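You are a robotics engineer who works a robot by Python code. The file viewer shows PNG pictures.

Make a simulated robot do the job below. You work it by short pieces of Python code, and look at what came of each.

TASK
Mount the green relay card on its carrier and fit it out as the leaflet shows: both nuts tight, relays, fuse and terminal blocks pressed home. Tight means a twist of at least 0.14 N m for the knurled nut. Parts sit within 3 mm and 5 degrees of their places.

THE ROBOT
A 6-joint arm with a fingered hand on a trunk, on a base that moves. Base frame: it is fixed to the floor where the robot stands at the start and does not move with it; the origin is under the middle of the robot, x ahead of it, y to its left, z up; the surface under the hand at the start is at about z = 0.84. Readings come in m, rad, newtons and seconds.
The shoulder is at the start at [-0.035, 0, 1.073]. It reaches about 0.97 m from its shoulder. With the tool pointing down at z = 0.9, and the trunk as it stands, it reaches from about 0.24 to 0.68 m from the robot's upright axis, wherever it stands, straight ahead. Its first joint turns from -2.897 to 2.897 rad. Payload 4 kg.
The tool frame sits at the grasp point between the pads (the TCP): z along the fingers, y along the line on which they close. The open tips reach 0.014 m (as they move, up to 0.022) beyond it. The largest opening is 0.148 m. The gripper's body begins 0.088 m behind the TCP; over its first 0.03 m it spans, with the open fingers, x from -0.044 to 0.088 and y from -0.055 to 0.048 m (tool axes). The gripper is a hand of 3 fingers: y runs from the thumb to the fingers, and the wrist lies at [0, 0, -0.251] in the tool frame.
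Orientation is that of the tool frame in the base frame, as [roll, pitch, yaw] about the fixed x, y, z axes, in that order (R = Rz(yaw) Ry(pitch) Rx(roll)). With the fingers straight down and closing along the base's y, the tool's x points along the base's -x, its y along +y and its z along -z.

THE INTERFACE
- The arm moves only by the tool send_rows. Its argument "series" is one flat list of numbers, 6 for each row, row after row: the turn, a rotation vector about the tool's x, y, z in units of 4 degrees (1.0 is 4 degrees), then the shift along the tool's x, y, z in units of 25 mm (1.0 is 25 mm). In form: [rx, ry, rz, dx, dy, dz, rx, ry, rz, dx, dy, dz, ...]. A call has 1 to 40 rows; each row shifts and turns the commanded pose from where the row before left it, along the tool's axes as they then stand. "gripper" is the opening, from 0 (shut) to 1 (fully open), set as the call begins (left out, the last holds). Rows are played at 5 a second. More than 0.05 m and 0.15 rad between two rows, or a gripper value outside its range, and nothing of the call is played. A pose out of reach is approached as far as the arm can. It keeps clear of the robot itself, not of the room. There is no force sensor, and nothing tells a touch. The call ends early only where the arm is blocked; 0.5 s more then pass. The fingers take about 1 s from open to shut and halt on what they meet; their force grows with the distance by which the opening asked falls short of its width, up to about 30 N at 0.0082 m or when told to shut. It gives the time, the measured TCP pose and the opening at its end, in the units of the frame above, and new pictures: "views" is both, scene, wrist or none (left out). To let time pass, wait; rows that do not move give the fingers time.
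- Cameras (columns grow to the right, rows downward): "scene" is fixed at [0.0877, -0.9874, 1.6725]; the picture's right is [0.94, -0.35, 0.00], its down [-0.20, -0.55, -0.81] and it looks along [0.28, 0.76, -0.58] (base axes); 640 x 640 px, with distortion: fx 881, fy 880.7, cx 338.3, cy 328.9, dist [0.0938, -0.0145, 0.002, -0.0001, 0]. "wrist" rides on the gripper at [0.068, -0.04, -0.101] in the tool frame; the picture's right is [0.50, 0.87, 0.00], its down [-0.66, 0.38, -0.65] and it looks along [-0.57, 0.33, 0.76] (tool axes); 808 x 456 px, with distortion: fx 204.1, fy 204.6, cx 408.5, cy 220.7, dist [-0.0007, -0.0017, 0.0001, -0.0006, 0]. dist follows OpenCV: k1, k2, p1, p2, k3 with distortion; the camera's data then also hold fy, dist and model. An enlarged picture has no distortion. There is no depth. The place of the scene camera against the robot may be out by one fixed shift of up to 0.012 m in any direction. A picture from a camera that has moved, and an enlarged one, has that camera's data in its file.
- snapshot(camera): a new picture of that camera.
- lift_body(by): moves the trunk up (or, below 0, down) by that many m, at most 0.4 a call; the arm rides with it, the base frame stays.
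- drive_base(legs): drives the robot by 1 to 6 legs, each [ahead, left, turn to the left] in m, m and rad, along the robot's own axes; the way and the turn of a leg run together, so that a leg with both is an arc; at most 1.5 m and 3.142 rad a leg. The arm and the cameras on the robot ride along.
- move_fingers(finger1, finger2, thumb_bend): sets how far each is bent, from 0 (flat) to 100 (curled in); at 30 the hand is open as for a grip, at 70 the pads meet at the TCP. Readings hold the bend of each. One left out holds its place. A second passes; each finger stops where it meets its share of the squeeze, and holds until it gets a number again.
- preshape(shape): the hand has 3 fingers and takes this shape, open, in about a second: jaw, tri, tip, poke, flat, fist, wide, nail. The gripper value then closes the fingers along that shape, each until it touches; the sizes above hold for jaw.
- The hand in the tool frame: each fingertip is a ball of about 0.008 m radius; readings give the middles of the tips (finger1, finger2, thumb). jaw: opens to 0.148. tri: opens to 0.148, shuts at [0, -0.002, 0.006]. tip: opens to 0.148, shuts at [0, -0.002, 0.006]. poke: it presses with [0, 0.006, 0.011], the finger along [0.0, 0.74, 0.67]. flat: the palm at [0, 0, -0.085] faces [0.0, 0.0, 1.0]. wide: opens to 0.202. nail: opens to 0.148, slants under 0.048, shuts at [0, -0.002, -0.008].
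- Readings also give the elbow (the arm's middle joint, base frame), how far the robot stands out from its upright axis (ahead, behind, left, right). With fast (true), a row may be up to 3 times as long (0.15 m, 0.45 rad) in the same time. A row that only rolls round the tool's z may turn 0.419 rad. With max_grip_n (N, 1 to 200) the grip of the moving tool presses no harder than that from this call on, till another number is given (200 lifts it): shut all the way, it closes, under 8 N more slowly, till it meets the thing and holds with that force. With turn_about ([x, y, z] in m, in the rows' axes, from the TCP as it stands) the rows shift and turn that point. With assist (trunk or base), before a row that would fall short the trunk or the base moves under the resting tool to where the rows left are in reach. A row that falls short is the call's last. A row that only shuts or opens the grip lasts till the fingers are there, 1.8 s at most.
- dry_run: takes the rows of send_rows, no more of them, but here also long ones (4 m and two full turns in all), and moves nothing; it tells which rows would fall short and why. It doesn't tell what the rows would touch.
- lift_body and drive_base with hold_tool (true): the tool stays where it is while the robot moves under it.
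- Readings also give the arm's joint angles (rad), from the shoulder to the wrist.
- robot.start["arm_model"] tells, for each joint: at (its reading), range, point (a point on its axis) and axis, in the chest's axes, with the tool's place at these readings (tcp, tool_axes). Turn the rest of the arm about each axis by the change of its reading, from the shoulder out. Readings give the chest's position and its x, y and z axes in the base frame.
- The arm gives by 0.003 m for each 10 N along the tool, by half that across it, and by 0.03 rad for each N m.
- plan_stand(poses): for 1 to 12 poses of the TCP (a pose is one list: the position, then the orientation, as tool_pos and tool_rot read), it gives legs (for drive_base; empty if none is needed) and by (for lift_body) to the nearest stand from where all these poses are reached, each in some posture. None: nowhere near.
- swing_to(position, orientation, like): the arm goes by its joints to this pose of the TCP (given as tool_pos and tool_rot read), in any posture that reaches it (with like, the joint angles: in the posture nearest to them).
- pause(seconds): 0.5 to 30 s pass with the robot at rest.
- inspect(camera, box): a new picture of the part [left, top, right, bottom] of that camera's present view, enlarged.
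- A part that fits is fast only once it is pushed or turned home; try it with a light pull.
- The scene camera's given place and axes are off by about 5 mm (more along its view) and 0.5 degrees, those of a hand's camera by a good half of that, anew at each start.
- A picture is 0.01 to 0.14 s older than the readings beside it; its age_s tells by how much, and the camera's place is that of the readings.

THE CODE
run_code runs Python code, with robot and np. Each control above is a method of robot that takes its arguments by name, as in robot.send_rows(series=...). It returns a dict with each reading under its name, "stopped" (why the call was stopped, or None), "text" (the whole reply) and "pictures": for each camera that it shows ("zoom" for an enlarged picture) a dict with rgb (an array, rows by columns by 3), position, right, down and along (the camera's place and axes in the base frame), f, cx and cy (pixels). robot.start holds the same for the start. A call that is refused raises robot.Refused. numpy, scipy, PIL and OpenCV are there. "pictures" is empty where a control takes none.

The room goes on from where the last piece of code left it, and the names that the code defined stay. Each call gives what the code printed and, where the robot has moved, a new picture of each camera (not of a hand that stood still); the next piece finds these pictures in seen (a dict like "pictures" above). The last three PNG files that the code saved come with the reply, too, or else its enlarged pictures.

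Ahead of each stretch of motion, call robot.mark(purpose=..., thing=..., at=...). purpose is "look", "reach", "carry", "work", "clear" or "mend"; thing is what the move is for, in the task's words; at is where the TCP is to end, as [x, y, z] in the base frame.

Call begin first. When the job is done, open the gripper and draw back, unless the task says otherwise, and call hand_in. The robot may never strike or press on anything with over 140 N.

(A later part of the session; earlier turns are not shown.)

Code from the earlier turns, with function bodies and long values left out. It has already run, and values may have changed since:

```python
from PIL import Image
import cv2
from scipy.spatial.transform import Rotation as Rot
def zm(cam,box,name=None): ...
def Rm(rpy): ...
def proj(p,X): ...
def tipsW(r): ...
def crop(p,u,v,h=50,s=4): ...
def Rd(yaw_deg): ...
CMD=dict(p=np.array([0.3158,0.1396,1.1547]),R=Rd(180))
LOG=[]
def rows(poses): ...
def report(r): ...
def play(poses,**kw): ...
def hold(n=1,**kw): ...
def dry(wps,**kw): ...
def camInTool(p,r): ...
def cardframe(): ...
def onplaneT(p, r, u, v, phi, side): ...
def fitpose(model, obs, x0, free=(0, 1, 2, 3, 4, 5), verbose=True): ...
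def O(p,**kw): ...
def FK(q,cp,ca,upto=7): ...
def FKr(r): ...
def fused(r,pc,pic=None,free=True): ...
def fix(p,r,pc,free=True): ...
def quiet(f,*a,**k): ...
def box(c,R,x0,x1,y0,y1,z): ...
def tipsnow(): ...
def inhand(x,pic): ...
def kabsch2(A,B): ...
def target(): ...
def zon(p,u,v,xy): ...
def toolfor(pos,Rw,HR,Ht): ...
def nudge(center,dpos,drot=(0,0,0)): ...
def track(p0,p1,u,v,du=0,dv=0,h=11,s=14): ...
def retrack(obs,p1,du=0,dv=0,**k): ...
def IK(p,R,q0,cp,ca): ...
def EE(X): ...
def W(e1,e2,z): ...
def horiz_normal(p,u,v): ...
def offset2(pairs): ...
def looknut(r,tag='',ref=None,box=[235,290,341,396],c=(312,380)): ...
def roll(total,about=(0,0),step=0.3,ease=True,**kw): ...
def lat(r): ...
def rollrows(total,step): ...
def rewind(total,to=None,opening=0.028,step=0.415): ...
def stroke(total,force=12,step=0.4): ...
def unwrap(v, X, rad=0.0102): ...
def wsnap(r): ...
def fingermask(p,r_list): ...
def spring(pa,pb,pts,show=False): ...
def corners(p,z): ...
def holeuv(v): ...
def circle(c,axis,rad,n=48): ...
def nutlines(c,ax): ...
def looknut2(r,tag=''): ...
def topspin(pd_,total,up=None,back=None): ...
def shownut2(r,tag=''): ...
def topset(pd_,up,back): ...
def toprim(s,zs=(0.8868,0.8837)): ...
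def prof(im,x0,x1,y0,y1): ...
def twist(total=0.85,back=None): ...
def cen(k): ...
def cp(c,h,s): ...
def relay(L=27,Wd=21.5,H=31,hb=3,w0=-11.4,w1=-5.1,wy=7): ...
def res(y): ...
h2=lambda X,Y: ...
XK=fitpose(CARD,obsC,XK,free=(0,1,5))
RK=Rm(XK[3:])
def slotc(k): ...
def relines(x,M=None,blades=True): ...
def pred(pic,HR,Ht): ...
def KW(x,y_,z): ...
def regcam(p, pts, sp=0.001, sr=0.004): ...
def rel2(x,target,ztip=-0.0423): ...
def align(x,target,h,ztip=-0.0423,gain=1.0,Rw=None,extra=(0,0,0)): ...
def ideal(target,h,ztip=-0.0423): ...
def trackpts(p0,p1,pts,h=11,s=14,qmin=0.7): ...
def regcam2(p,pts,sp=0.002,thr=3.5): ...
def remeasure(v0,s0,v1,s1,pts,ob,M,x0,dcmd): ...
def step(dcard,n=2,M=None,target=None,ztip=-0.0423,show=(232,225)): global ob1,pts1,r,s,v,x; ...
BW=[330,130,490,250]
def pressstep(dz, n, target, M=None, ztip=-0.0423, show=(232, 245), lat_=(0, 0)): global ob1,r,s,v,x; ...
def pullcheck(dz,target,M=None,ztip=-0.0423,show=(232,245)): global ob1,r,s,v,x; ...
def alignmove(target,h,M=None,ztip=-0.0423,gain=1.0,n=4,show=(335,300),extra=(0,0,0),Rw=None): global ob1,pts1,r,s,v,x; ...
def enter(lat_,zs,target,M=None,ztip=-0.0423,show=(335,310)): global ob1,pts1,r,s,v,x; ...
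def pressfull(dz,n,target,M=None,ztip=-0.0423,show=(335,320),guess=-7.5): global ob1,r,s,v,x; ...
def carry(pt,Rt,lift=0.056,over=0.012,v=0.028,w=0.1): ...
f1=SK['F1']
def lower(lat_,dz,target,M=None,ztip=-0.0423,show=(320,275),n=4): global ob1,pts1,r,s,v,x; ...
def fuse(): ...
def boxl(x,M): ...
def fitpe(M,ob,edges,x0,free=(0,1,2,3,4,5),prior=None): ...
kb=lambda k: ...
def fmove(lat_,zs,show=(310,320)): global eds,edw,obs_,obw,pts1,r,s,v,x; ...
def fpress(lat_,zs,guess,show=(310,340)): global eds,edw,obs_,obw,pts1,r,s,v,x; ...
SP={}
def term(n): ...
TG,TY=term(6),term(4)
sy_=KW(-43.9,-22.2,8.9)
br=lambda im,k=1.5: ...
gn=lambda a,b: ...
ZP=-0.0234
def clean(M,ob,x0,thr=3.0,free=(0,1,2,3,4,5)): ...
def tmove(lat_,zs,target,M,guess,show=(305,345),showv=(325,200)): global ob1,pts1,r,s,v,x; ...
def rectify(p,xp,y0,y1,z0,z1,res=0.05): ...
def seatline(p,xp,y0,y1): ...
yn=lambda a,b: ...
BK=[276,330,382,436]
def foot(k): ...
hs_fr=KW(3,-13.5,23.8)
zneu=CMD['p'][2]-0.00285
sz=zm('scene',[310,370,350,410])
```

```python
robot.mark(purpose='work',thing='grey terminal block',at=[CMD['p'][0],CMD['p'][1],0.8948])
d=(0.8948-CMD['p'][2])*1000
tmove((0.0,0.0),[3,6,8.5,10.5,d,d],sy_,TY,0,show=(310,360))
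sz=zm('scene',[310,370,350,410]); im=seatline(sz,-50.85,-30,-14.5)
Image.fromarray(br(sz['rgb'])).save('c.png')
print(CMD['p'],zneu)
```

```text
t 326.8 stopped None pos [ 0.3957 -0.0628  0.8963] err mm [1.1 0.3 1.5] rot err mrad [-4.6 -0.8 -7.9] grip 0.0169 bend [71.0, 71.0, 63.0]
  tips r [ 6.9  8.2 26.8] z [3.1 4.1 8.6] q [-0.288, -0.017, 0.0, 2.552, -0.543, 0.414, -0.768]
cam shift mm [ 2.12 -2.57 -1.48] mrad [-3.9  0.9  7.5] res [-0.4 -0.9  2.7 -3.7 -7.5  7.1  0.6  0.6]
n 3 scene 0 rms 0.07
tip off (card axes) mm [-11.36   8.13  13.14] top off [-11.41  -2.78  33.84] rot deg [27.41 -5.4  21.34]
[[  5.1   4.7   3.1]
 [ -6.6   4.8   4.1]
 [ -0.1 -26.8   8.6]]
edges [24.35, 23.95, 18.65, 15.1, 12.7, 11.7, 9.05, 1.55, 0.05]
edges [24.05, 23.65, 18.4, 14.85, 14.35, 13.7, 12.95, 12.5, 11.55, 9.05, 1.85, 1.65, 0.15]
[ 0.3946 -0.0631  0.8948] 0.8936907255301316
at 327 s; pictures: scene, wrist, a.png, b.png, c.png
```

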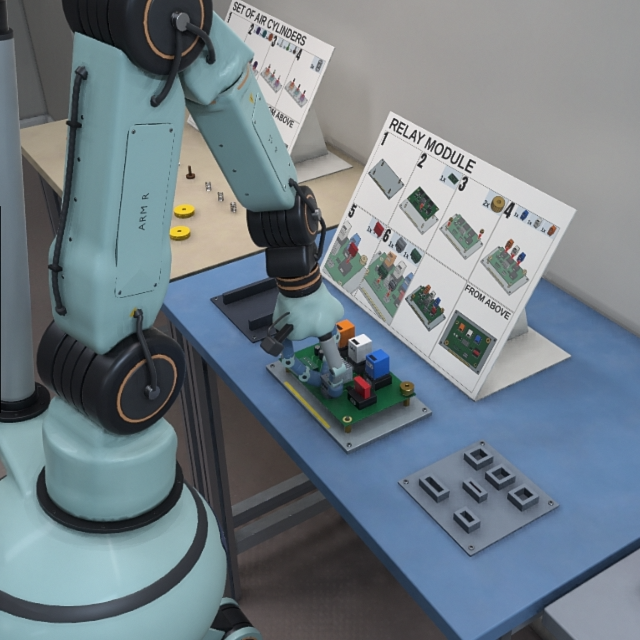

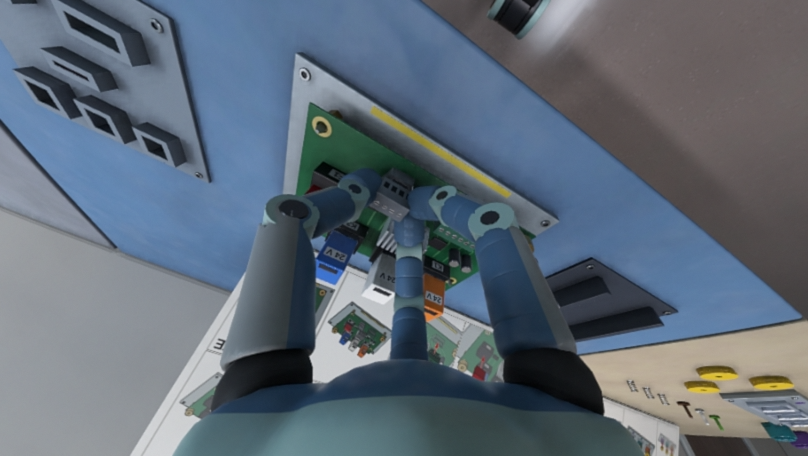

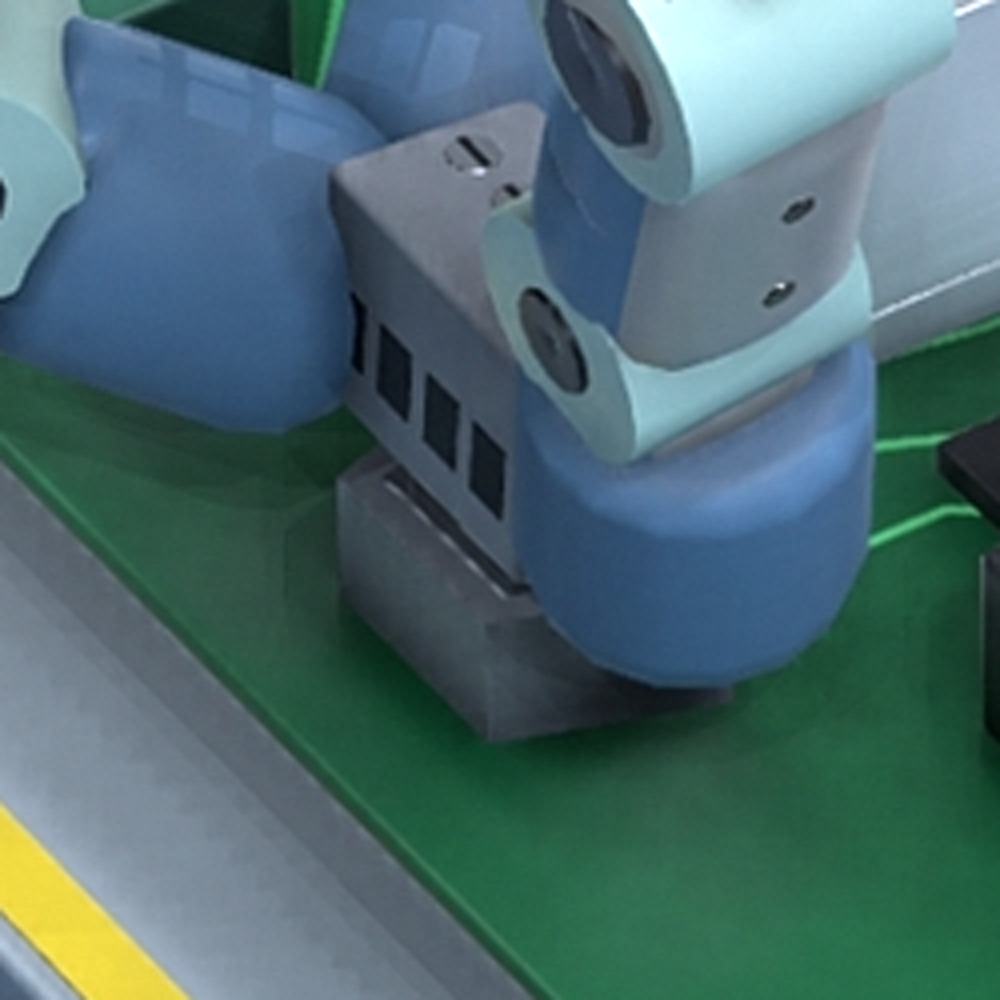

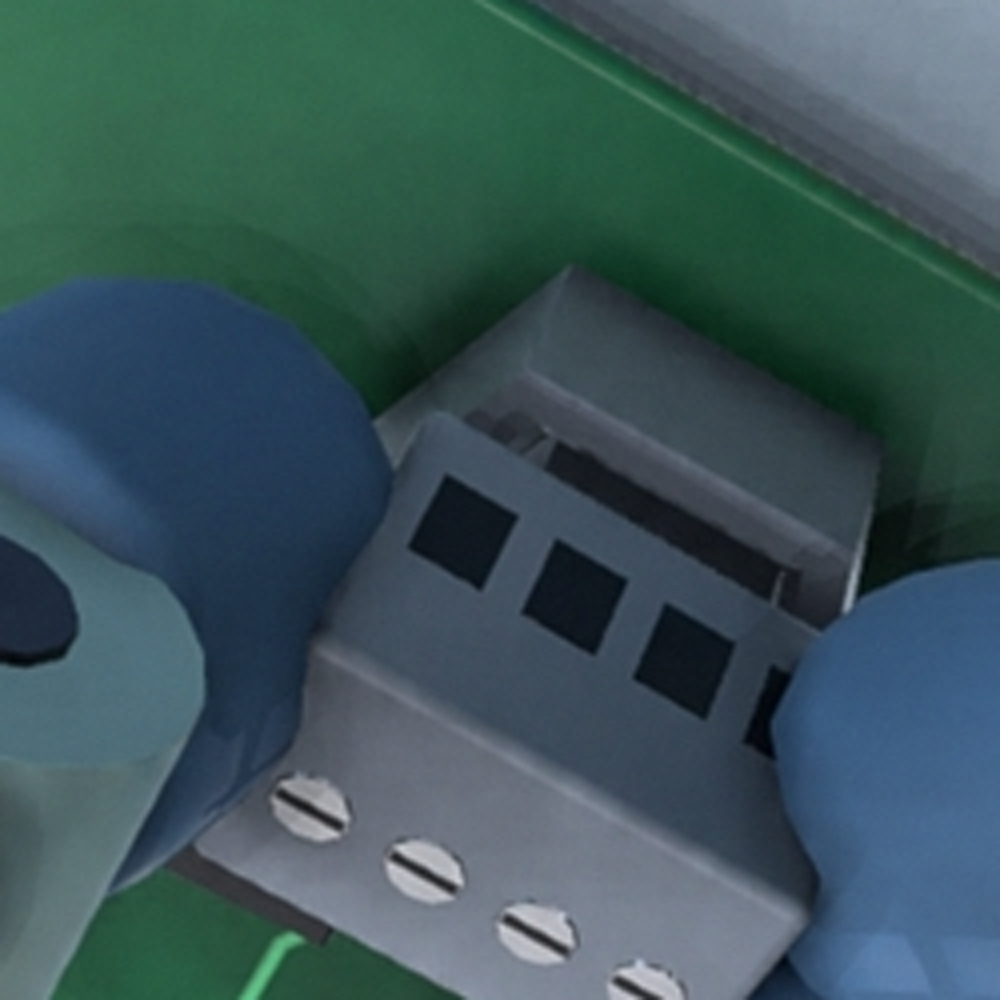

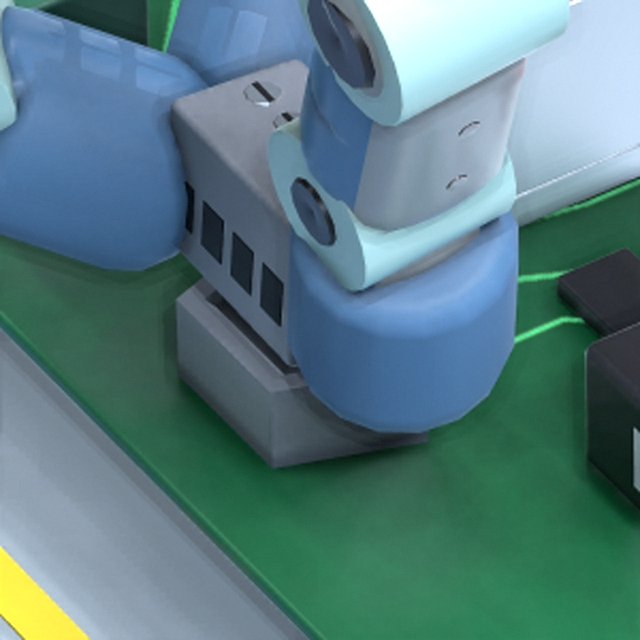

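```python
for p,R_,rr in LOG[-75:]:
    o=np.array(rr['tool_pos']);T=np.array(rr['fingertips'])*1000
    print(rr['time'],'cmd',(p*1000).round(1),'err',((o-p)*1000).round(1),'grip',rr['grip_width'],'tipz',T[:,2].round(1),rr['stopped'])
```

```text
205.9 cmd [ 505.  -109.9  885.8] err [ 1.5 -1.9 -2.7] grip 0.0167 tipz [3.7 3.6 4. ] None
207.6 cmd [ 505.  -109.9  903.8] err [-1.4 -0.5 -1.4] grip 0.0278 tipz [4.8 5.5 5.1] None
212.2 cmd [ 576.4 -323.6  918.8] err [-0.7 -1.6 -1.6] grip 0.0521 tipz [5.2 6.1 5.2] None
213.7 cmd [ 576.  -323.3  887.1] err [-0.1 -1.6 -1.7] grip 0.0521 tipz [5.2 6.1 5.2] None
215.4 cmd [ 576.  -323.3  887.1] err [-0.6 -1.6 -2.1] grip 0.0297 tipz [1.3 2.6 5.4] None
217.1 cmd [ 576.  -323.3  927.1] err [-1.  -1.  -1.9] grip 0.0287 tipz [2.3 2.8 5.4] None
220.7 cmd [460.3  24.1 928.2] err [-0.5  2.1 -2.5] grip 0.0287 tipz [2.2 2.7 3.8] None
221.8 cmd [459.6  21.  923.3] err [-1.6 -0.  -0.9] grip 0.0285 tipz [3.8 2.7 3.8] None
222.2 cmd [459.4  22.1 921.6] err [-0.4 -0.6 -0.5] grip 0.0285 tipz [3.8 2.7 3.8] None
222.9 cmd [458.9  23.6 922. ] err [ 0.4 -0.9 -2. ] grip 0.0285 tipz [3.8 2.7 3.8] None
223.9 cmd [458.9  23.6 916. ] err [ 0.6 -1.6  1.4] grip 0.0285 tipz [3.8 3.8 3.8] None
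225.2 cmd [458.9  23.6 908. ] err [ 1.3 -0.7  3. ] grip 0.0294 tipz [3.8 3.8 3.8] None
226.2 cmd [458.9  23.6 903.5] err [-0.3 -1.8  4.6] grip 0.0295 tipz [0.6 2.1 3.9] None
227.0 cmd [458.9  23.6 911.1] err [-1.1 -2.1 -2.3] grip 0.028 tipz [0.6 2.1 3.9] None
228.1 cmd [458.9  23.6 915.1] err [-0.6 -0.2 -1.9] grip 0.0691 tipz [5.8 6.1 6.5] None
231.9 cmd [ 563.3 -239.3  887.5] err [-0.8 -2.1 -1.2] grip 0.0657 tipz [6.6 6.6 6.3] None
234.2 cmd [ 563.3 -239.3  887.5] err [-0.9 -2.1 -1.2] grip 0.0297 tipz [6.8 5.8 6.2] None
234.9 cmd [ 563.3 -239.3  887.5] err [-1.6 -1.1 -1.9] grip 0.0294 tipz [3.1 2.7 4.7] None
238.3 cmd [478.6 -28.1 931.4] err [ 0.8 -1.6 -2.7] grip 0.0289 tipz [3.1 2.7 4.7] None
239.4 cmd [476.6 -28.3 924.6] err [ 0.7  0.2 -2.4] grip 0.0289 tipz [3.1 2.7 4.7] None
240.5 cmd [477.3 -28.5 919.8] err [ 0.9 -0.4 -1.6] grip 0.0289 tipz [3.1 2.7 4.7] None
242.4 cmd [477.3 -28.5 905.3] err [ 0.2 -1.2  5. ] grip 0.0295 tipz [3.1 1.7 4.7] None
242.9 cmd [477.3 -28.5 903.3] err [ 0.1 -1.2  6.5] grip 0.03 tipz [3.1 1.7 4.9] None
243.7 cmd [477.3 -28.5 913.9] err [-0.9 -1.2 -3.9] grip 0.0289 tipz [3.1 3.6 4.9] None
245.8 cmd [477.3 -28.5 918.9] err [-0.7 -1.9 -2.3] grip 0.0621 tipz [5.4 5.6 6.4] None
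249.3 cmd [ 572.1 -280.4  889.4] err [-1.8 -1.1 -4. ] grip 0.0621 tipz [5.4 5.6 6.4] None
251.8 cmd [ 572.1 -280.4  889.4] err [-1.9 -1.2 -3.8] grip 0.0283 tipz [4.2 6.1 5.7] None
252.6 cmd [ 572.1 -280.4  889.4] err [-2.  -1.1 -3.9] grip 0.0279 tipz [4.  4.4 4.2] None
256.1 cmd [487.3 -70.  930.8] err [-2.  -0.7 -2.8] grip 0.0275 tipz [4.  4.4 4.2] None
256.9 cmd [488.2 -70.  924.8] err [-0.3 -0.8 -3.1] grip 0.0275 tipz [4.  4.4 4.2] None
258.1 cmd [488.2 -69.6 921. ] err [-1.  -0.3 -2.7] grip 0.0278 tipz [4.  4.5 5.2] None
260.0 cmd [488.2 -69.6 905.4] err [-0.4 -1.4  5.5] grip 0.0286 tipz [2.4 4.5 5.2] None
260.5 cmd [488.2 -69.6 903.9] err [-0.4 -1.5  6.7] grip 0.029 tipz [2.4 4.5 5.2] None
261.6 cmd [488.2 -69.6 914.9] err [-1.1 -1.  -3. ] grip 0.0285 tipz [4.  4.5 5.3] None
262.5 cmd [488.2 -69.6 916.9] err [-1.2 -1.2 -4.1] grip 0.0285 tipz [3.5 4.5 5.3] None
263.5 cmd [488.2 -69.6 916.9] err [-1.3 -0.9 -2.2] grip 0.0379 tipz [6.1 5.5 6.5] None
267.6 cmd [ 520.4 -305.7  876.7] err [-1.   0.5 -2.4] grip 0.0375 tipz [6.1 5.5 5.8] None
268.7 cmd [ 520.4 -305.7  876.7] err [-2.  1. -1.] grip 0.0204 tipz [6.9 6.3 9.3] None
269.4 cmd [ 520.4 -305.7  876.7] err [-2.   1.1 -1.1] grip 0.0204 tipz [6.9 6.3 9.3] None
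270.8 cmd [ 520.4 -305.7  911.7] err [-0.3 -0.1 -1.9] grip 0.02 tipz [7.4 7.6 8.8] None
273.5 cmd [ 442.1 -112.   923. ] err [-0.5 -0.7 -3. ] grip 0.0198 tipz [7.4 6.9 8.8] None
274.4 cmd [ 439.9 -110.4  917.5] err [-0.8 -1.6 -2.7] grip 0.0198 tipz [7.4 6.9 8.8] None
275.5 cmd [ 440.4 -109.9  912.9] err [ 0.1 -0.4 -1.8] grip 0.0198 tipz [6.1 6.9 8.8] None
277.1 cmd [ 440.  -110.   901.9] err [ 0.7 -0.9  2.5] grip 0.0196 tipz [6.1 6.9 8.1] None
277.9 cmd [ 440.  -110.   898.9] err [-1.5 -0.4  3.4] grip 0.0195 tipz [6.1 6.1 8.1] None
279.0 cmd [ 440.  -110.   908.9] err [ 0.2  0.1 -4.1] grip 0.0196 tipz [6.1 7.4 7.8] None
280.2 cmd [ 440.2 -110.5  897.1] err [-0.8 -0.1  6.2] grip 0.0196 tipz [6.1 6.4 7.8] None
281.0 cmd [ 440.2 -110.5  905.9] err [-0.2  0.3 -2.8] grip 0.0194 tipz [6.1 6.9 7.8] None
283.0 cmd [ 440.2 -110.5  911.9] err [-0.9 -1.1 -1.9] grip 0.0489 tipz [5.7 5.9 5.8] None
289.2 cmd [ 467.7 -255.5  874.5] err [-1.1 -1.1 -1.5] grip 0.0757 tipz [6.5 5.8 5.8] None
292.3 cmd [ 467.7 -255.5  874.5] err [-0.7 -1.2 -1.6] grip 0.0337 tipz [3.1 5.1 6.1] None
293.3 cmd [ 467.7 -255.5  874.5] err [-0.8 -1.2 -1.7] grip 0.0335 tipz [3.1 4.3 5.1] None
294.6 cmd [ 467.7 -255.5  909.5] err [-1.5 -0.9 -1.3] grip 0.0335 tipz [3.5 3.6 5.1] None
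297.7 cmd [389.2  -7.4 908.8] err [ 0.6  2.1 -2.1] grip 0.0339 tipz [1.5 5.3 5.1] None
298.8 cmd [386.8  -9.9 903.5] err [-0.3  0.6 -1.6] grip 0.0339 tipz [1.5 5.3 5.1] None
300.3 cmd [387.5  -9.  898.9] err [-0.5  0.2 -2.4] grip 0.0339 tipz [1.5 5.3 5.1] None
302.0 cmd [387.4  -8.8 888.1] err [ 0.3 -1.2  2.3] grip 0.0345 tipz [1.9 4.7 5.1] None
302.6 cmd [387.4  -8.8 884.9] err [ 0.2 -0.6  6.6] grip 0.0346 tipz [1.9 4.7 5.6] None
303.6 cmd [387.4  -8.8 895.9] err [ 2.8 -2.4 -5.4] grip 0.0312 tipz [-4.3  0.1  3.8] None
304.9 cmd [387.4  -8.8 895.9] err [ 1.5  0.5 -3. ] grip 0.039 tipz [5.9 6.  4.6] None
308.8 cmd [ 481.2 -324.   874.8] err [-1.1  0.2 -3.4] grip 0.0387 tipz [7.2 5.8 6.8] None
309.9 cmd [ 481.2 -324.   874.8] err [-0.9 -2.3 -1. ] grip 0.0173 tipz [5.7 6.1 9.9] None
310.6 cmd [ 481.2 -324.   874.8] err [-0.9 -2.3 -0.9] grip 0.0173 tipz [5.7 6.1 9.9] None
312.1 cmd [ 481.2 -324.   909.8] err [-0.5  0.5 -2.9] grip 0.0173 tipz [ 5.7  5.5 10.1] None
315.1 cmd [394.6 -64.7 910.5] err [ 0.6 -2.  -4.1] grip 0.017 tipz [ 5.7  5.5 10.1] None
316.0 cmd [395.3 -63.7 905.5] err [ 0.1 -1.3 -2.7] grip 0.017 tipz [ 5.7  5.5 10.1] None
316.8 cmd [395.2 -64.  900.5] err [ 0.9 -1.3 -3.1] grip 0.017 tipz [ 5.7  5.5 10.1] None
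318.6 cmd [394.6 -64.1 889.5] err [-0.3  0.   1.3] grip 0.017 tipz [4.1 3.1 9.7] None
319.2 cmd [394.6 -64.1 886.5] err [1.7 1.5 3.7] grip 0.0168 tipz [3.  2.8 8.5] None
320.5 cmd [394.6 -64.1 898.5] err [ 1.5 -0.8 -2.2] grip 0.0171 tipz [4.4 4.3 8.5] None
321.9 cmd [394.6 -64.1 907.5] err [-1.1 -1.2 -2.7] grip 0.0171 tipz [4.4 4.3 9.3] None
323.0 cmd [395.5 -63.6 902.5] err [-0.3 -0.8 -4.3] grip 0.0171 tipz [4.4 4.3 9.3] None
324.2 cmd [395.3 -62.9 896.5] err [-0.1 -1.  -3.7] grip 0.0171 tipz [4.  4.3 9.3] None
325.4 cmd [394.6 -63.1 883.2] err [ 0.8 -0.   6.7] grip 0.0171 tipz [3.2 2.9 8.6] None
326.8 cmd [394.6 -63.1 894.8] err [1.1 0.3 1.5] grip 0.0169 tipz [3.1 4.1 8.6] None
at 327 s; pictures: none, as the robot has not moved
```

```python
print(LOG[-2][2]['text']);print('-----');print(LOG[-7][2]['text'])
print([ (rr['time'],rr['text'][:150]) for p,R_,rr in LOG[-75:] if not rr['text'].startswith('time')])
print(set(len(rr['text'].split('\n')) for p,R_,rr in LOG[-75:]))
```

```text
time: 325.4
tool_pos: [0.3954, -0.0631, 0.8899]
tool_rot: [-3.004, 0.134, -2.927]
grip_width: 0.0171
shape: fingers
bend: [71.0, 71.0, 63.0]
fingertips: [[0.0052, 0.0038, 0.0032], [-0.0064, 0.0041, 0.0029], [-0.0001, -0.0268, 0.0086]]
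joint angles: [-0.295, 0.0, 0.0, 2.559, -0.597, 0.396, -0.707]
elbow: [0.2147, -0.1355, 1.4347]
out of reach, approached as far as the arm can: row 6 (row 6: joint 3 at its end (1 is at the shoulder); short by 0.004 m and 0.0 rad)
joints allow a turn about the tool's z of: [3.665, -2.269]
trunk travel left (down, up): [-0.225, 0.092]
robot x, y, heading: [0.1492, -0.1645, 0.23]
stands out: [0.307, 0.303, 0.355, 0.26]
chest position: [0.0881, -0.178, 1.0779]
chest axes: [[0.9599, 0.2248, -0.1677], [-0.228, 0.9737, 0.0], [0.1633, 0.0382, 0.9858]]
-----
time: 319.2
tool_pos: [0.3963, -0.0626, 0.8902]
tool_rot: [-3.008, 0.134, -2.927]
grip_width: 0.0168
shape: fingers
bend: [71.0, 71.0, 63.0]
fingertips: [[0.0066, 0.005, 0.003], [-0.0056, 0.0045, 0.0028], [-0.0001, -0.0269, 0.0085]]
joint angles: [-0.291, -0.002, 0.0, 2.559, -0.59, 0.394, -0.719]
elbow: [0.2115, -0.1401, 1.4359]
joints allow a turn about the tool's z of: [0.0, 0.0]
trunk travel left (down, up): [-0.225, 0.092]
robot x, y, heading: [0.1492, -0.1645, 0.23]
stands out: [0.307, 0.303, 0.355, 0.26]
chest position: [0.0872, -0.1781, 1.0769]
chest axes: [[0.9599, 0.2247, -0.1675], [-0.228, 0.9737, -0.0002], [0.163, 0.0384, 0.9859]]
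[]
{16, 14, 15}
at 327 s; pictures: none, as the robot has not moved
```

```python
print([(rr['time'],[l for l in rr['text'].split('\n') if 'out of reach' in l]) for p,R_,rr in LOG if 'out of reach' in rr['text']])
_report0=report
def report(r):
    _report0(r)
    for l in r['text'].split('\n'):
        if 'out of reach' in l or 'short by' in l: print('  !!',l)
    return r
CMD['p']=CMD['p']+[0,0,0.0048]
print(CMD['p'])
d=robot.dry_run(series=rows([(CMD['p']+[0,0,-z/1000],CMD['R']) for z in (4,8,10,12,14,16,18,20,25)]))
print(d['text'])
print(robot.plan_stand(poses=[list(map(float,np.r_[CMD['p']+[0,0,dz],Rot.from_matrix(CMD['R']).as_euler('xyz')])) for dz in (0.05,0,-0.03)])['text'])
print(robot.start['arm_model'])
```

```text
[(325.4, ['out of reach, approached as far as the arm can: row 6 (row 6: joint 3 at its end (1 is at the shoulder); short by 0.004 m and 0.0 rad)'])]
[ 0.3946 -0.0631  0.8996]
every row is in reach
fingertips at the last pose, as now bent (base frame): [[0.391, -0.06, 0.866], [0.402, -0.057, 0.868], [0.403, -0.091, 0.865]]
legs: []
by: -0.1
{'at': [-0.45064, -0.16965, 0.0, 1.81793, -0.07557, 1.34094, -1.10846], 'range': [[-2.86234, 2.86234], [-1.46608, 2.05949], [0.0, 0.0], [0.03491, 2.56563], [-2.86234, 2.86234], [-2.00713, 2.00713], [-3.00197, 3.00197]], 'point': [[0.03, 0.0, -0.1675], [0.03, 0.0, 0.0], [0.0129, -0.0083, 0.1107], [0.0069, -0.0112, 0.3754], [0.1088, 0.0381, 0.4048], [0.3197, 0.1402, 0.3865], [0.3315, 0.1402, 0.3175]], 'axis': [[0.0, 0.0, -1.0], [-0.4356, 0.9002, 0.0], [0.0, 0.0, 0.0], [-0.4356, 0.9002, 0.0], [0.8974, 0.4343, -0.0776], [-0.4396, 0.895, -0.0752], [0.1687, 0.0, -0.9857]], 'slides': [False, False, False, False, False, False, False], 'tcp': [0.362, 0.1402, 0.1395], 'tool_axes': [[-0.9857, 0.0, -0.1687], [0.0, 1.0, 0.0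], [0.1687, 0.0, -0.9857]]}
at 327 s; pictures: scene, wrist
```

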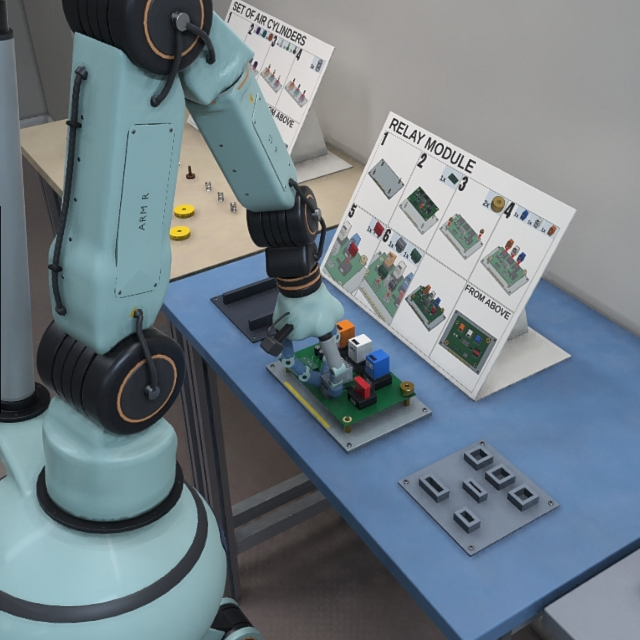

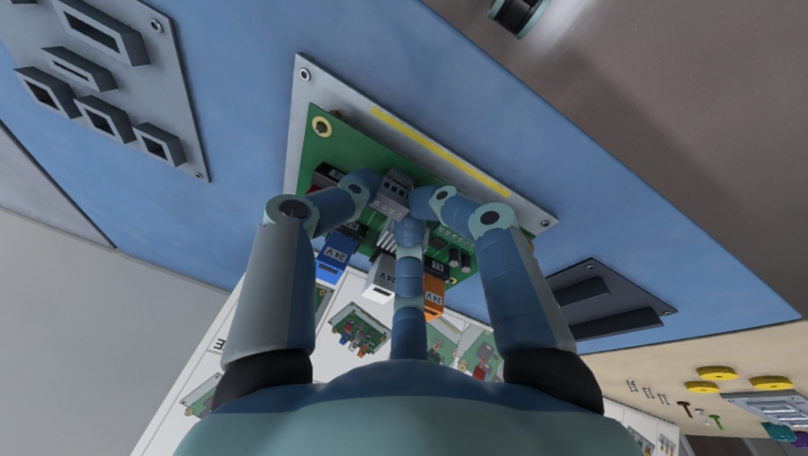

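```python
robot.mark(purpose='mend',thing='grey terminal block',at=(CMD['p']+[0,0,0.014]).tolist())
p0=CMD['p'].copy()
r=play([(p0+[0,0,z/1000],CMD['R']) for z in (3,7,11,14)])
o0=np.array(r['tool_pos'])
r=robot.drive_base(legs=[[-0.05,0,0]],hold_tool=True)
print(r['text'])
print('moved',(np.array(r['tool_pos'])-o0)*1000)
report(r)
v=zm('wrist',BW);fix(v,r,CMD['p'],free=False);s=zm('scene',BK)
Image.fromarray(br(crop(s,320,320,160,4))).save('a.png');Image.fromarray(br(cv2.resize(v['rgb'],None,fx=2,fy=2,interpolation=cv2.INTER_CUBIC))).save('b.png')
```

```text
t 328.0 stopped None pos [ 0.3963 -0.0628  0.91  ] err mm [ 1.7  0.3 -3.6] rot err mrad [-4.1 -2.7 -6.9] grip 0.0169 bend [71.0, 71.0, 63.0]
  tips r [ 6.9  8.2 26.8] z [3.1 4.1 8.6] q [-0.291, -0.063, 0.0, 2.541, -0.489, 0.461, -0.827]
time: 329.7
tool_pos: [0.3965, -0.0624, 0.9096]
tool_rot: [-3.012, 0.128, -2.924]
grip_width: 0.0169
shape: fingers
bend: [71.0, 71.0, 63.0]
fingertips: [[0.0051, 0.0047, 0.0031], [-0.0066, 0.0048, 0.0041], [-0.0001, -0.0268, 0.0086]]
joint angles: [-0.244, 0.037, 0.0, 2.398, -0.433, 0.489, -0.932]
elbow: [0.175, -0.1469, 1.4349]
trunk travel left (down, up): [-0.225, 0.092]
robot x, y, heading: [0.1042, -0.1772, 0.233]
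stands out: [0.359, 0.302, 0.355, 0.26]
chest position: [0.0405, -0.1888, 1.0779]
chest axes: [[0.9592, 0.2265, -0.169], [-0.2298, 0.9732, 0.0], [0.1645, 0.0389, 0.9856]]
moved [ 0.2  0.4 -0.4]
t 329.7 stopped None pos [ 0.3965 -0.0624  0.9096] err mm [ 1.9  0.7 -4. ] rot err mrad [-6.   1.  -5.1] grip 0.0169 bend [71.0, 71.0, 63.0]
  tips r [ 6.9  8.2 26.8] z [3.1 4.1 8.6] q [-0.244, 0.037, 0.0, 2.398, -0.433, 0.489, -0.932]
at 330 s; pictures: scene, wrist, a.png, b.png
```

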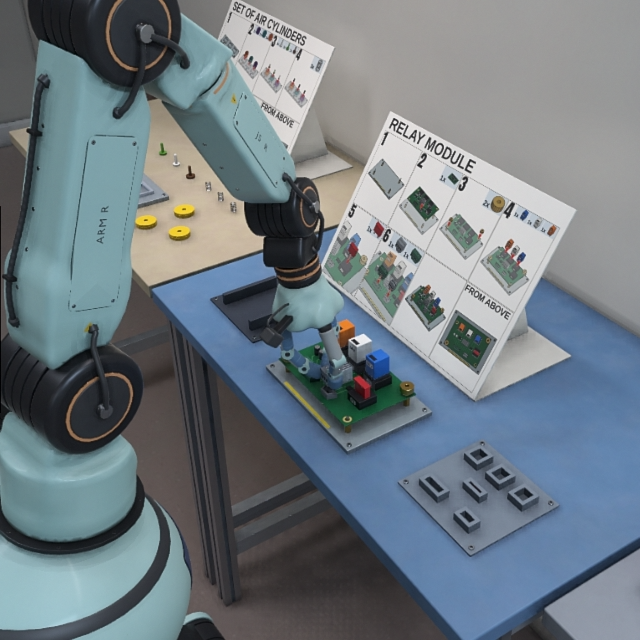

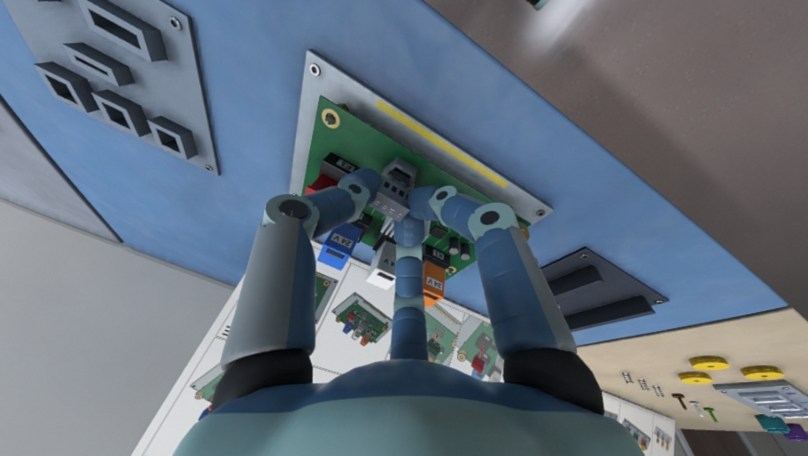

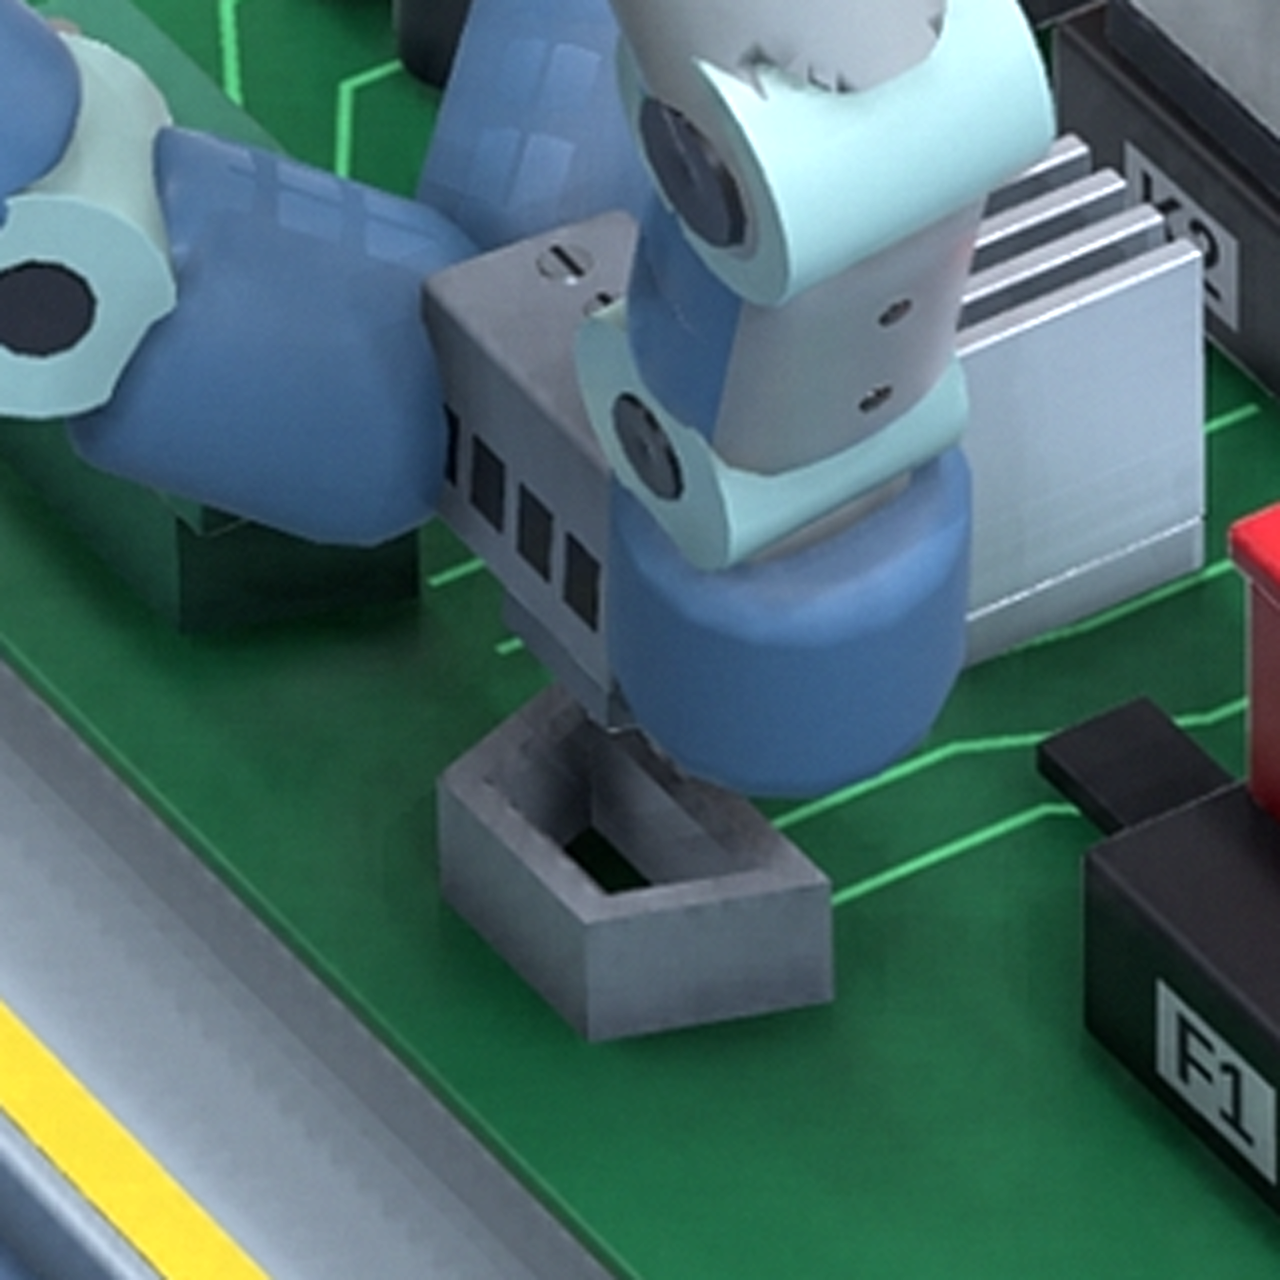

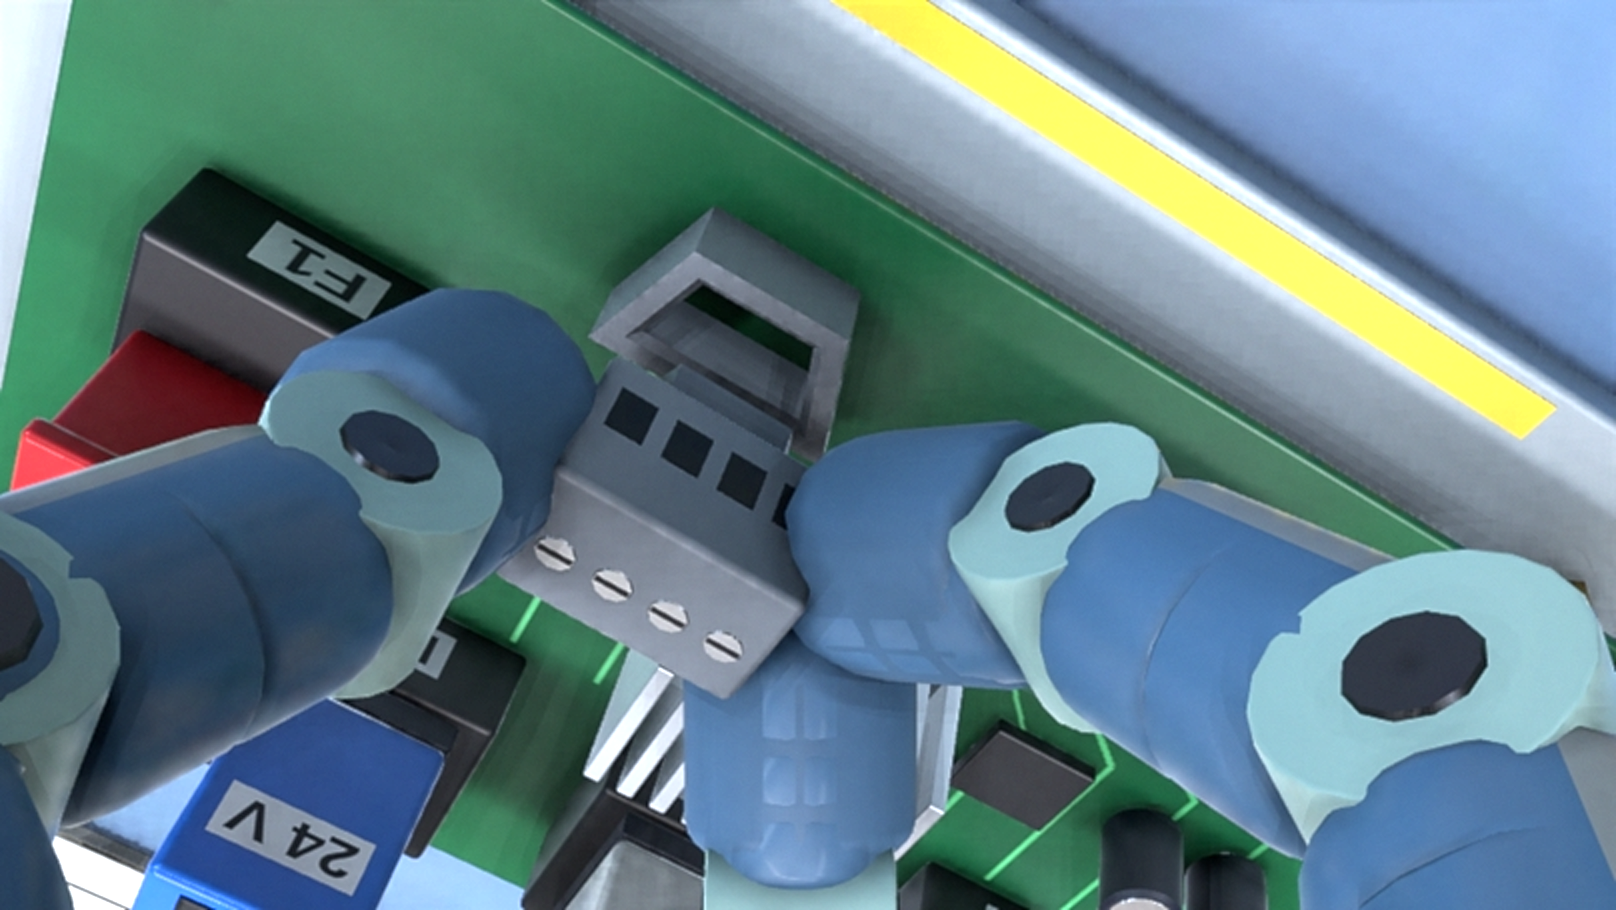

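```python
fs=cp((320,320),160,4)
pts=[(foot('nr'),*h2(714,207)),(foot('nl'),*h2(860,293)),(SP['y']['nr'],*h2(695,251)),(SP['y']['nl'],*h2(851,341)),(SP['y']['fr'],*h2(589,336)),
     (f1+RK@[-0.0146,-0.0146,-0.0008],*h2(141,234)),(hs_fr,*h2(585,777))]
pts1=regcam2(v,pts,sp=0.003)
ob=O(v,s4=h2(555,552),s3=h2(612,585),s2=h2(668,616),s1=h2(723,647),w4=h2(632,416),w3=h2(688,448),w2=h2(742,480),bnr=h2(614,356),nl=h2(808,609),pnr=h2(680,364),pnl=h2(789,428))+\
   O(s,s1=fs(565,263),w2=fs(488,483),w3=fs(535,533),w4=fs(582,582),nl=fs(423,284),pnl=fs(503,626),pnr=fs(607,729))
x,ob1=clean(TY,ob,np.r_[sy_+[0,0,0.034],XK[3:]])
rel2(x,sy_,ZP)
R=Rm(x[3:])
for p,k,u,w in ob: print('v' if p is v else 's',k,(proj(p,x[:3]+R@TY[k])[0]-(u,w)).round(1))
```

```text
cam shift mm [ 1.25 -2.02 -1.45] mrad [-0.3  0.3  4.5] res [-0.3 -0.2  1.3 -0.8 -1.2  0.8 -0.9 -0.4 -0.2  0.7  0.6 -0.6  0.9  0.7]
n 17 scene 7 rms 1.07
tip off (card axes) mm [ 0.47  0.51 10.81] top off [ 1.02 -0.15 34.2 ] rot deg [ 1.59  1.37 -1.24]
v s4 [-0.6  0.7]
v s3 [-0.4  0.4]
v s2 [-0.2  0.9]
v s1 [-0.1  1.1]
v w4 [-0.1 -1. ]
v w3 [-0.1 -0.3]
v w2 [0.4 0.1]
v bnr [ 1.5 -3.2]
v nl [ 0.5 -0.5]
v pnr [ 0.2 -1.5]
v pnl [1.4 0.5]
s s1 [ 0.1 -0.4]
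s w2 [0.4 0.7]
s w3 [0.1 0.4]
s w4 [-0.2  0.4]
s nl [-1.7 -1.2]
s pnl [ 1.3 -0.1]
s pnr [0.7 1.4]
at 330 s; pictures: none, as the robot has not moved
```

```python
robot.mark(purpose='mend',thing='grey terminal block',at=(CMD['p']+[0,0,-0.009]).tolist())
alignmove(sy_,0.0018,M=TY,ztip=ZP,n=5,show=(310,340),extra=(-0.0004,0,0))
Image.fromarray(br(crop(s,310,340,125,4))).save('a.png');Image.fromarray(br(crop(v,325,200,125,4))).save('b.png')
```

```text
t 330.8 stopped None pos [ 0.3935 -0.0624  0.9003] err mm [ 0.6  1.  -3.9] rot err mrad [-0.   2.8 -7.8] grip 0.0169 bend [71.0, 71.0, 63.0]
  tips r [ 6.9  8.2 26.8] z [3.1 4.1 8.6] q [-0.267, 0.052, 0.0, 2.426, -0.548, 0.45, -0.817]
cam shift mm [ 2.57 -1.73 -2.92] mrad [-0.2  5.1  0.8] res [  0.2  -1.8   2.2  -1.7 -10.4  16.3  -4.    7.5   0.5  -1.2   2.1   0.1]
cam shift mm [ 1.88 -1.72 -3.04] mrad [-0.7  2.2  1.1] res [-0.8 -0.7  1.1 -0.7 -5.2  8.6  0.3 -0.4  1.3  0.1]
cam shift mm [ 1.4  -1.68 -3.06] mrad [-1.6  0.4  1.7] res [-1.4 -0.   0.3  0.   0.3 -0.1  0.5  0. ]
4 10 17
pos [ 0.398  -0.074   0.9043] deg [ 0.52 -0.59 11.68] rms 1.06 max 2.5
tip off (card axes) mm [-0.62  1.14  1.45] top off [-0.87  0.93 24.85] rot deg [ 0.52 -0.6  -1.03]
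at 331 s; pictures: scene, wrist, a.png, b.png
```

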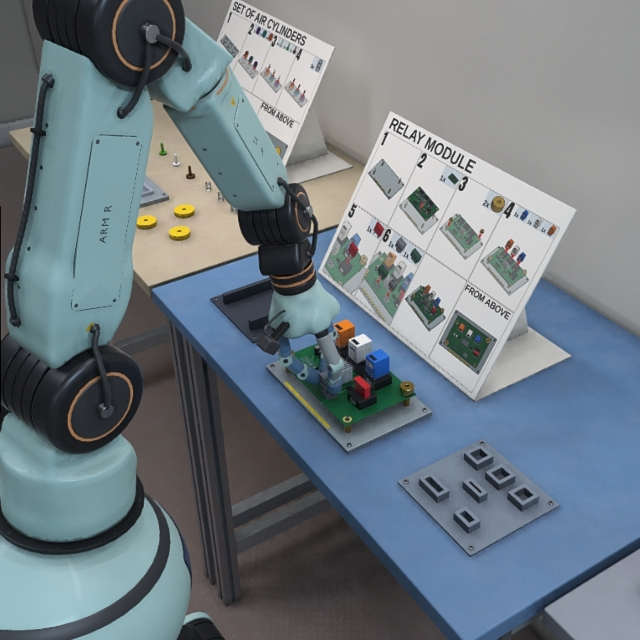

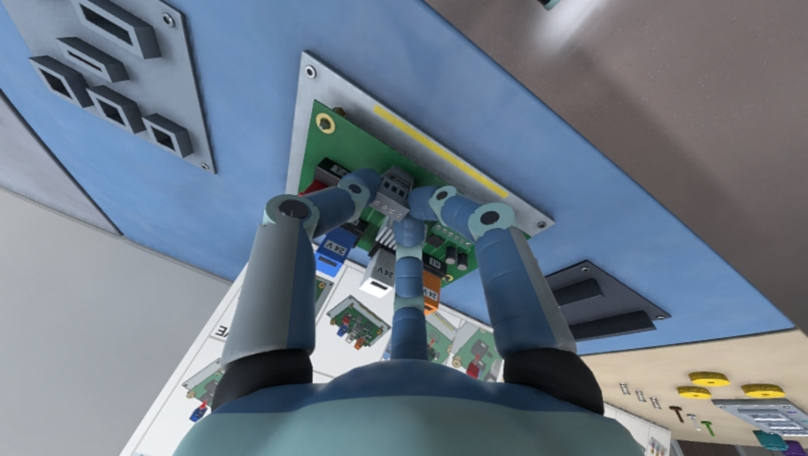

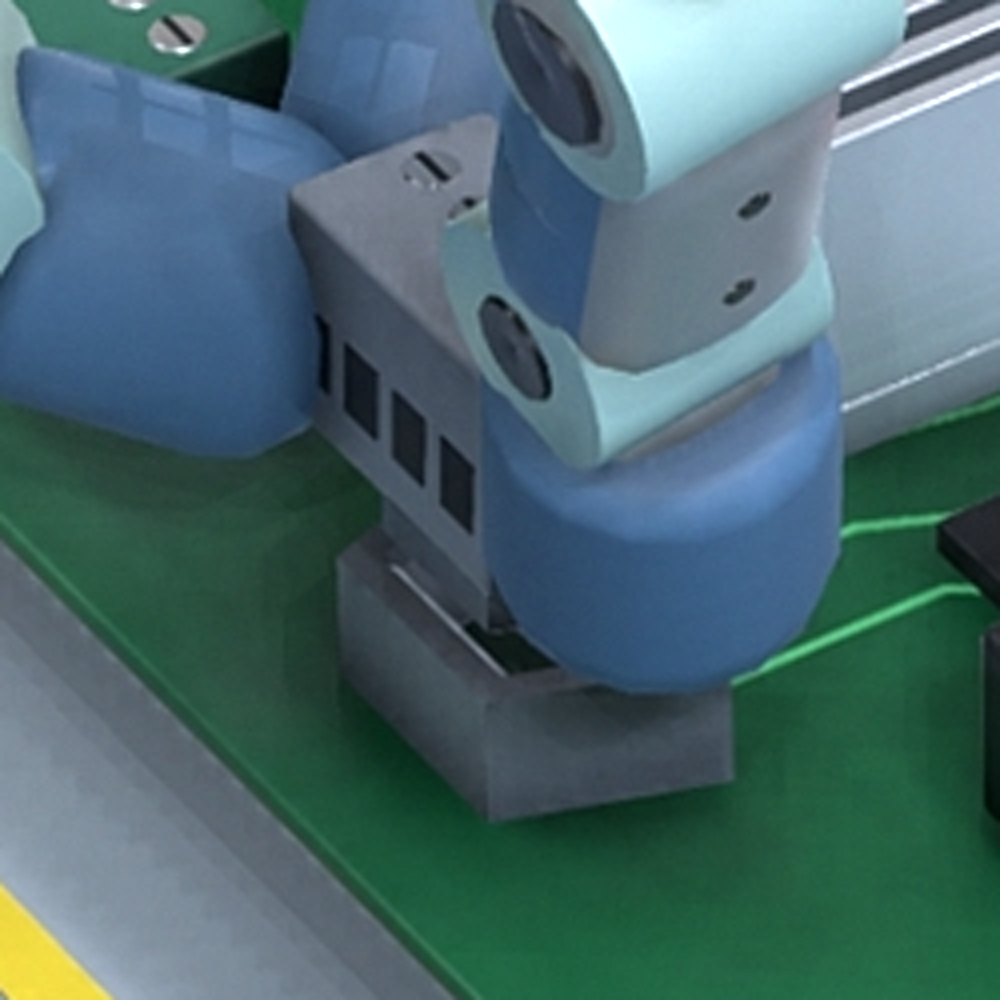

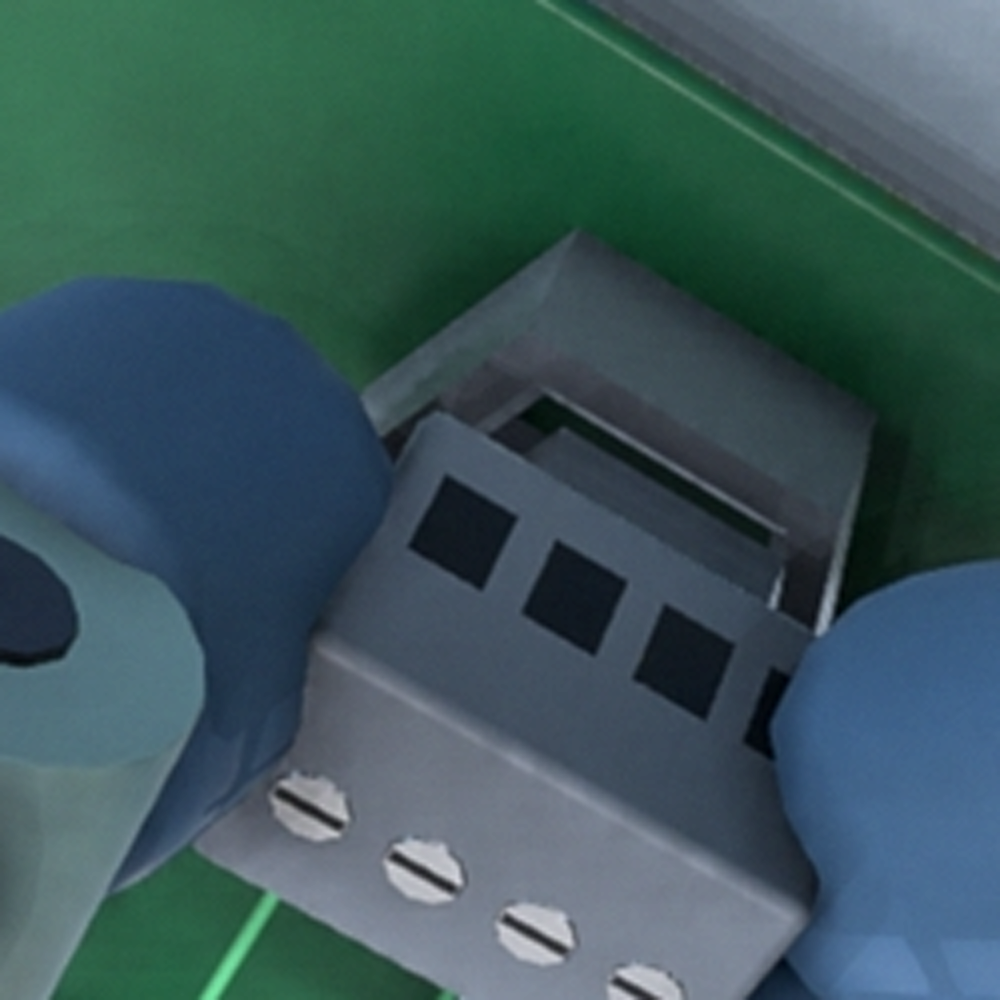

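```python
robot.mark(purpose='mend',thing='grey terminal block',at=(CMD['p']+[0.0006,-0.0009,-0.006]).tolist())
tmove((0.4,-1.0),[0,-2,-4,-6,-6],sy_,TY,-6,show=(310,360))
print(CMD['p'])
```

```text
t 331.9 stopped None pos [ 0.3961 -0.0641  0.8942] err mm [ 2.6  0.2 -4. ] rot err mrad [ 2.1  2.3 -5.5] grip 0.0169 bend [71.0, 71.0, 63.0]
  tips r [ 6.9  8.2 26.8] z [3.1 4.1 8.6] q [-0.26, 0.07, 0.0, 2.428, -0.567, 0.431, -0.799]
cam shift mm [ 0.27 -1.75 -1.35] mrad [-2.3 -0.5  4.2] res [-1.7  0.1  0.7 -1.   0.4  0.4  0.   0.3]
n 10 scene 5 rms 1.34
tip off (card axes) mm [-0.06 -0.32 -4.37] top off [-0.12 -0.44 19.03] rot deg [ 0.28 -0.14 -0.86]
[[  5.1   4.7   3.1]
 [ -6.6   4.8   4.1]
 [ -0.1 -26.8   8.6]]
[ 0.3935 -0.0643  0.8982]
at 332 s; pictures: scene, wrist, a.png, b.png
```

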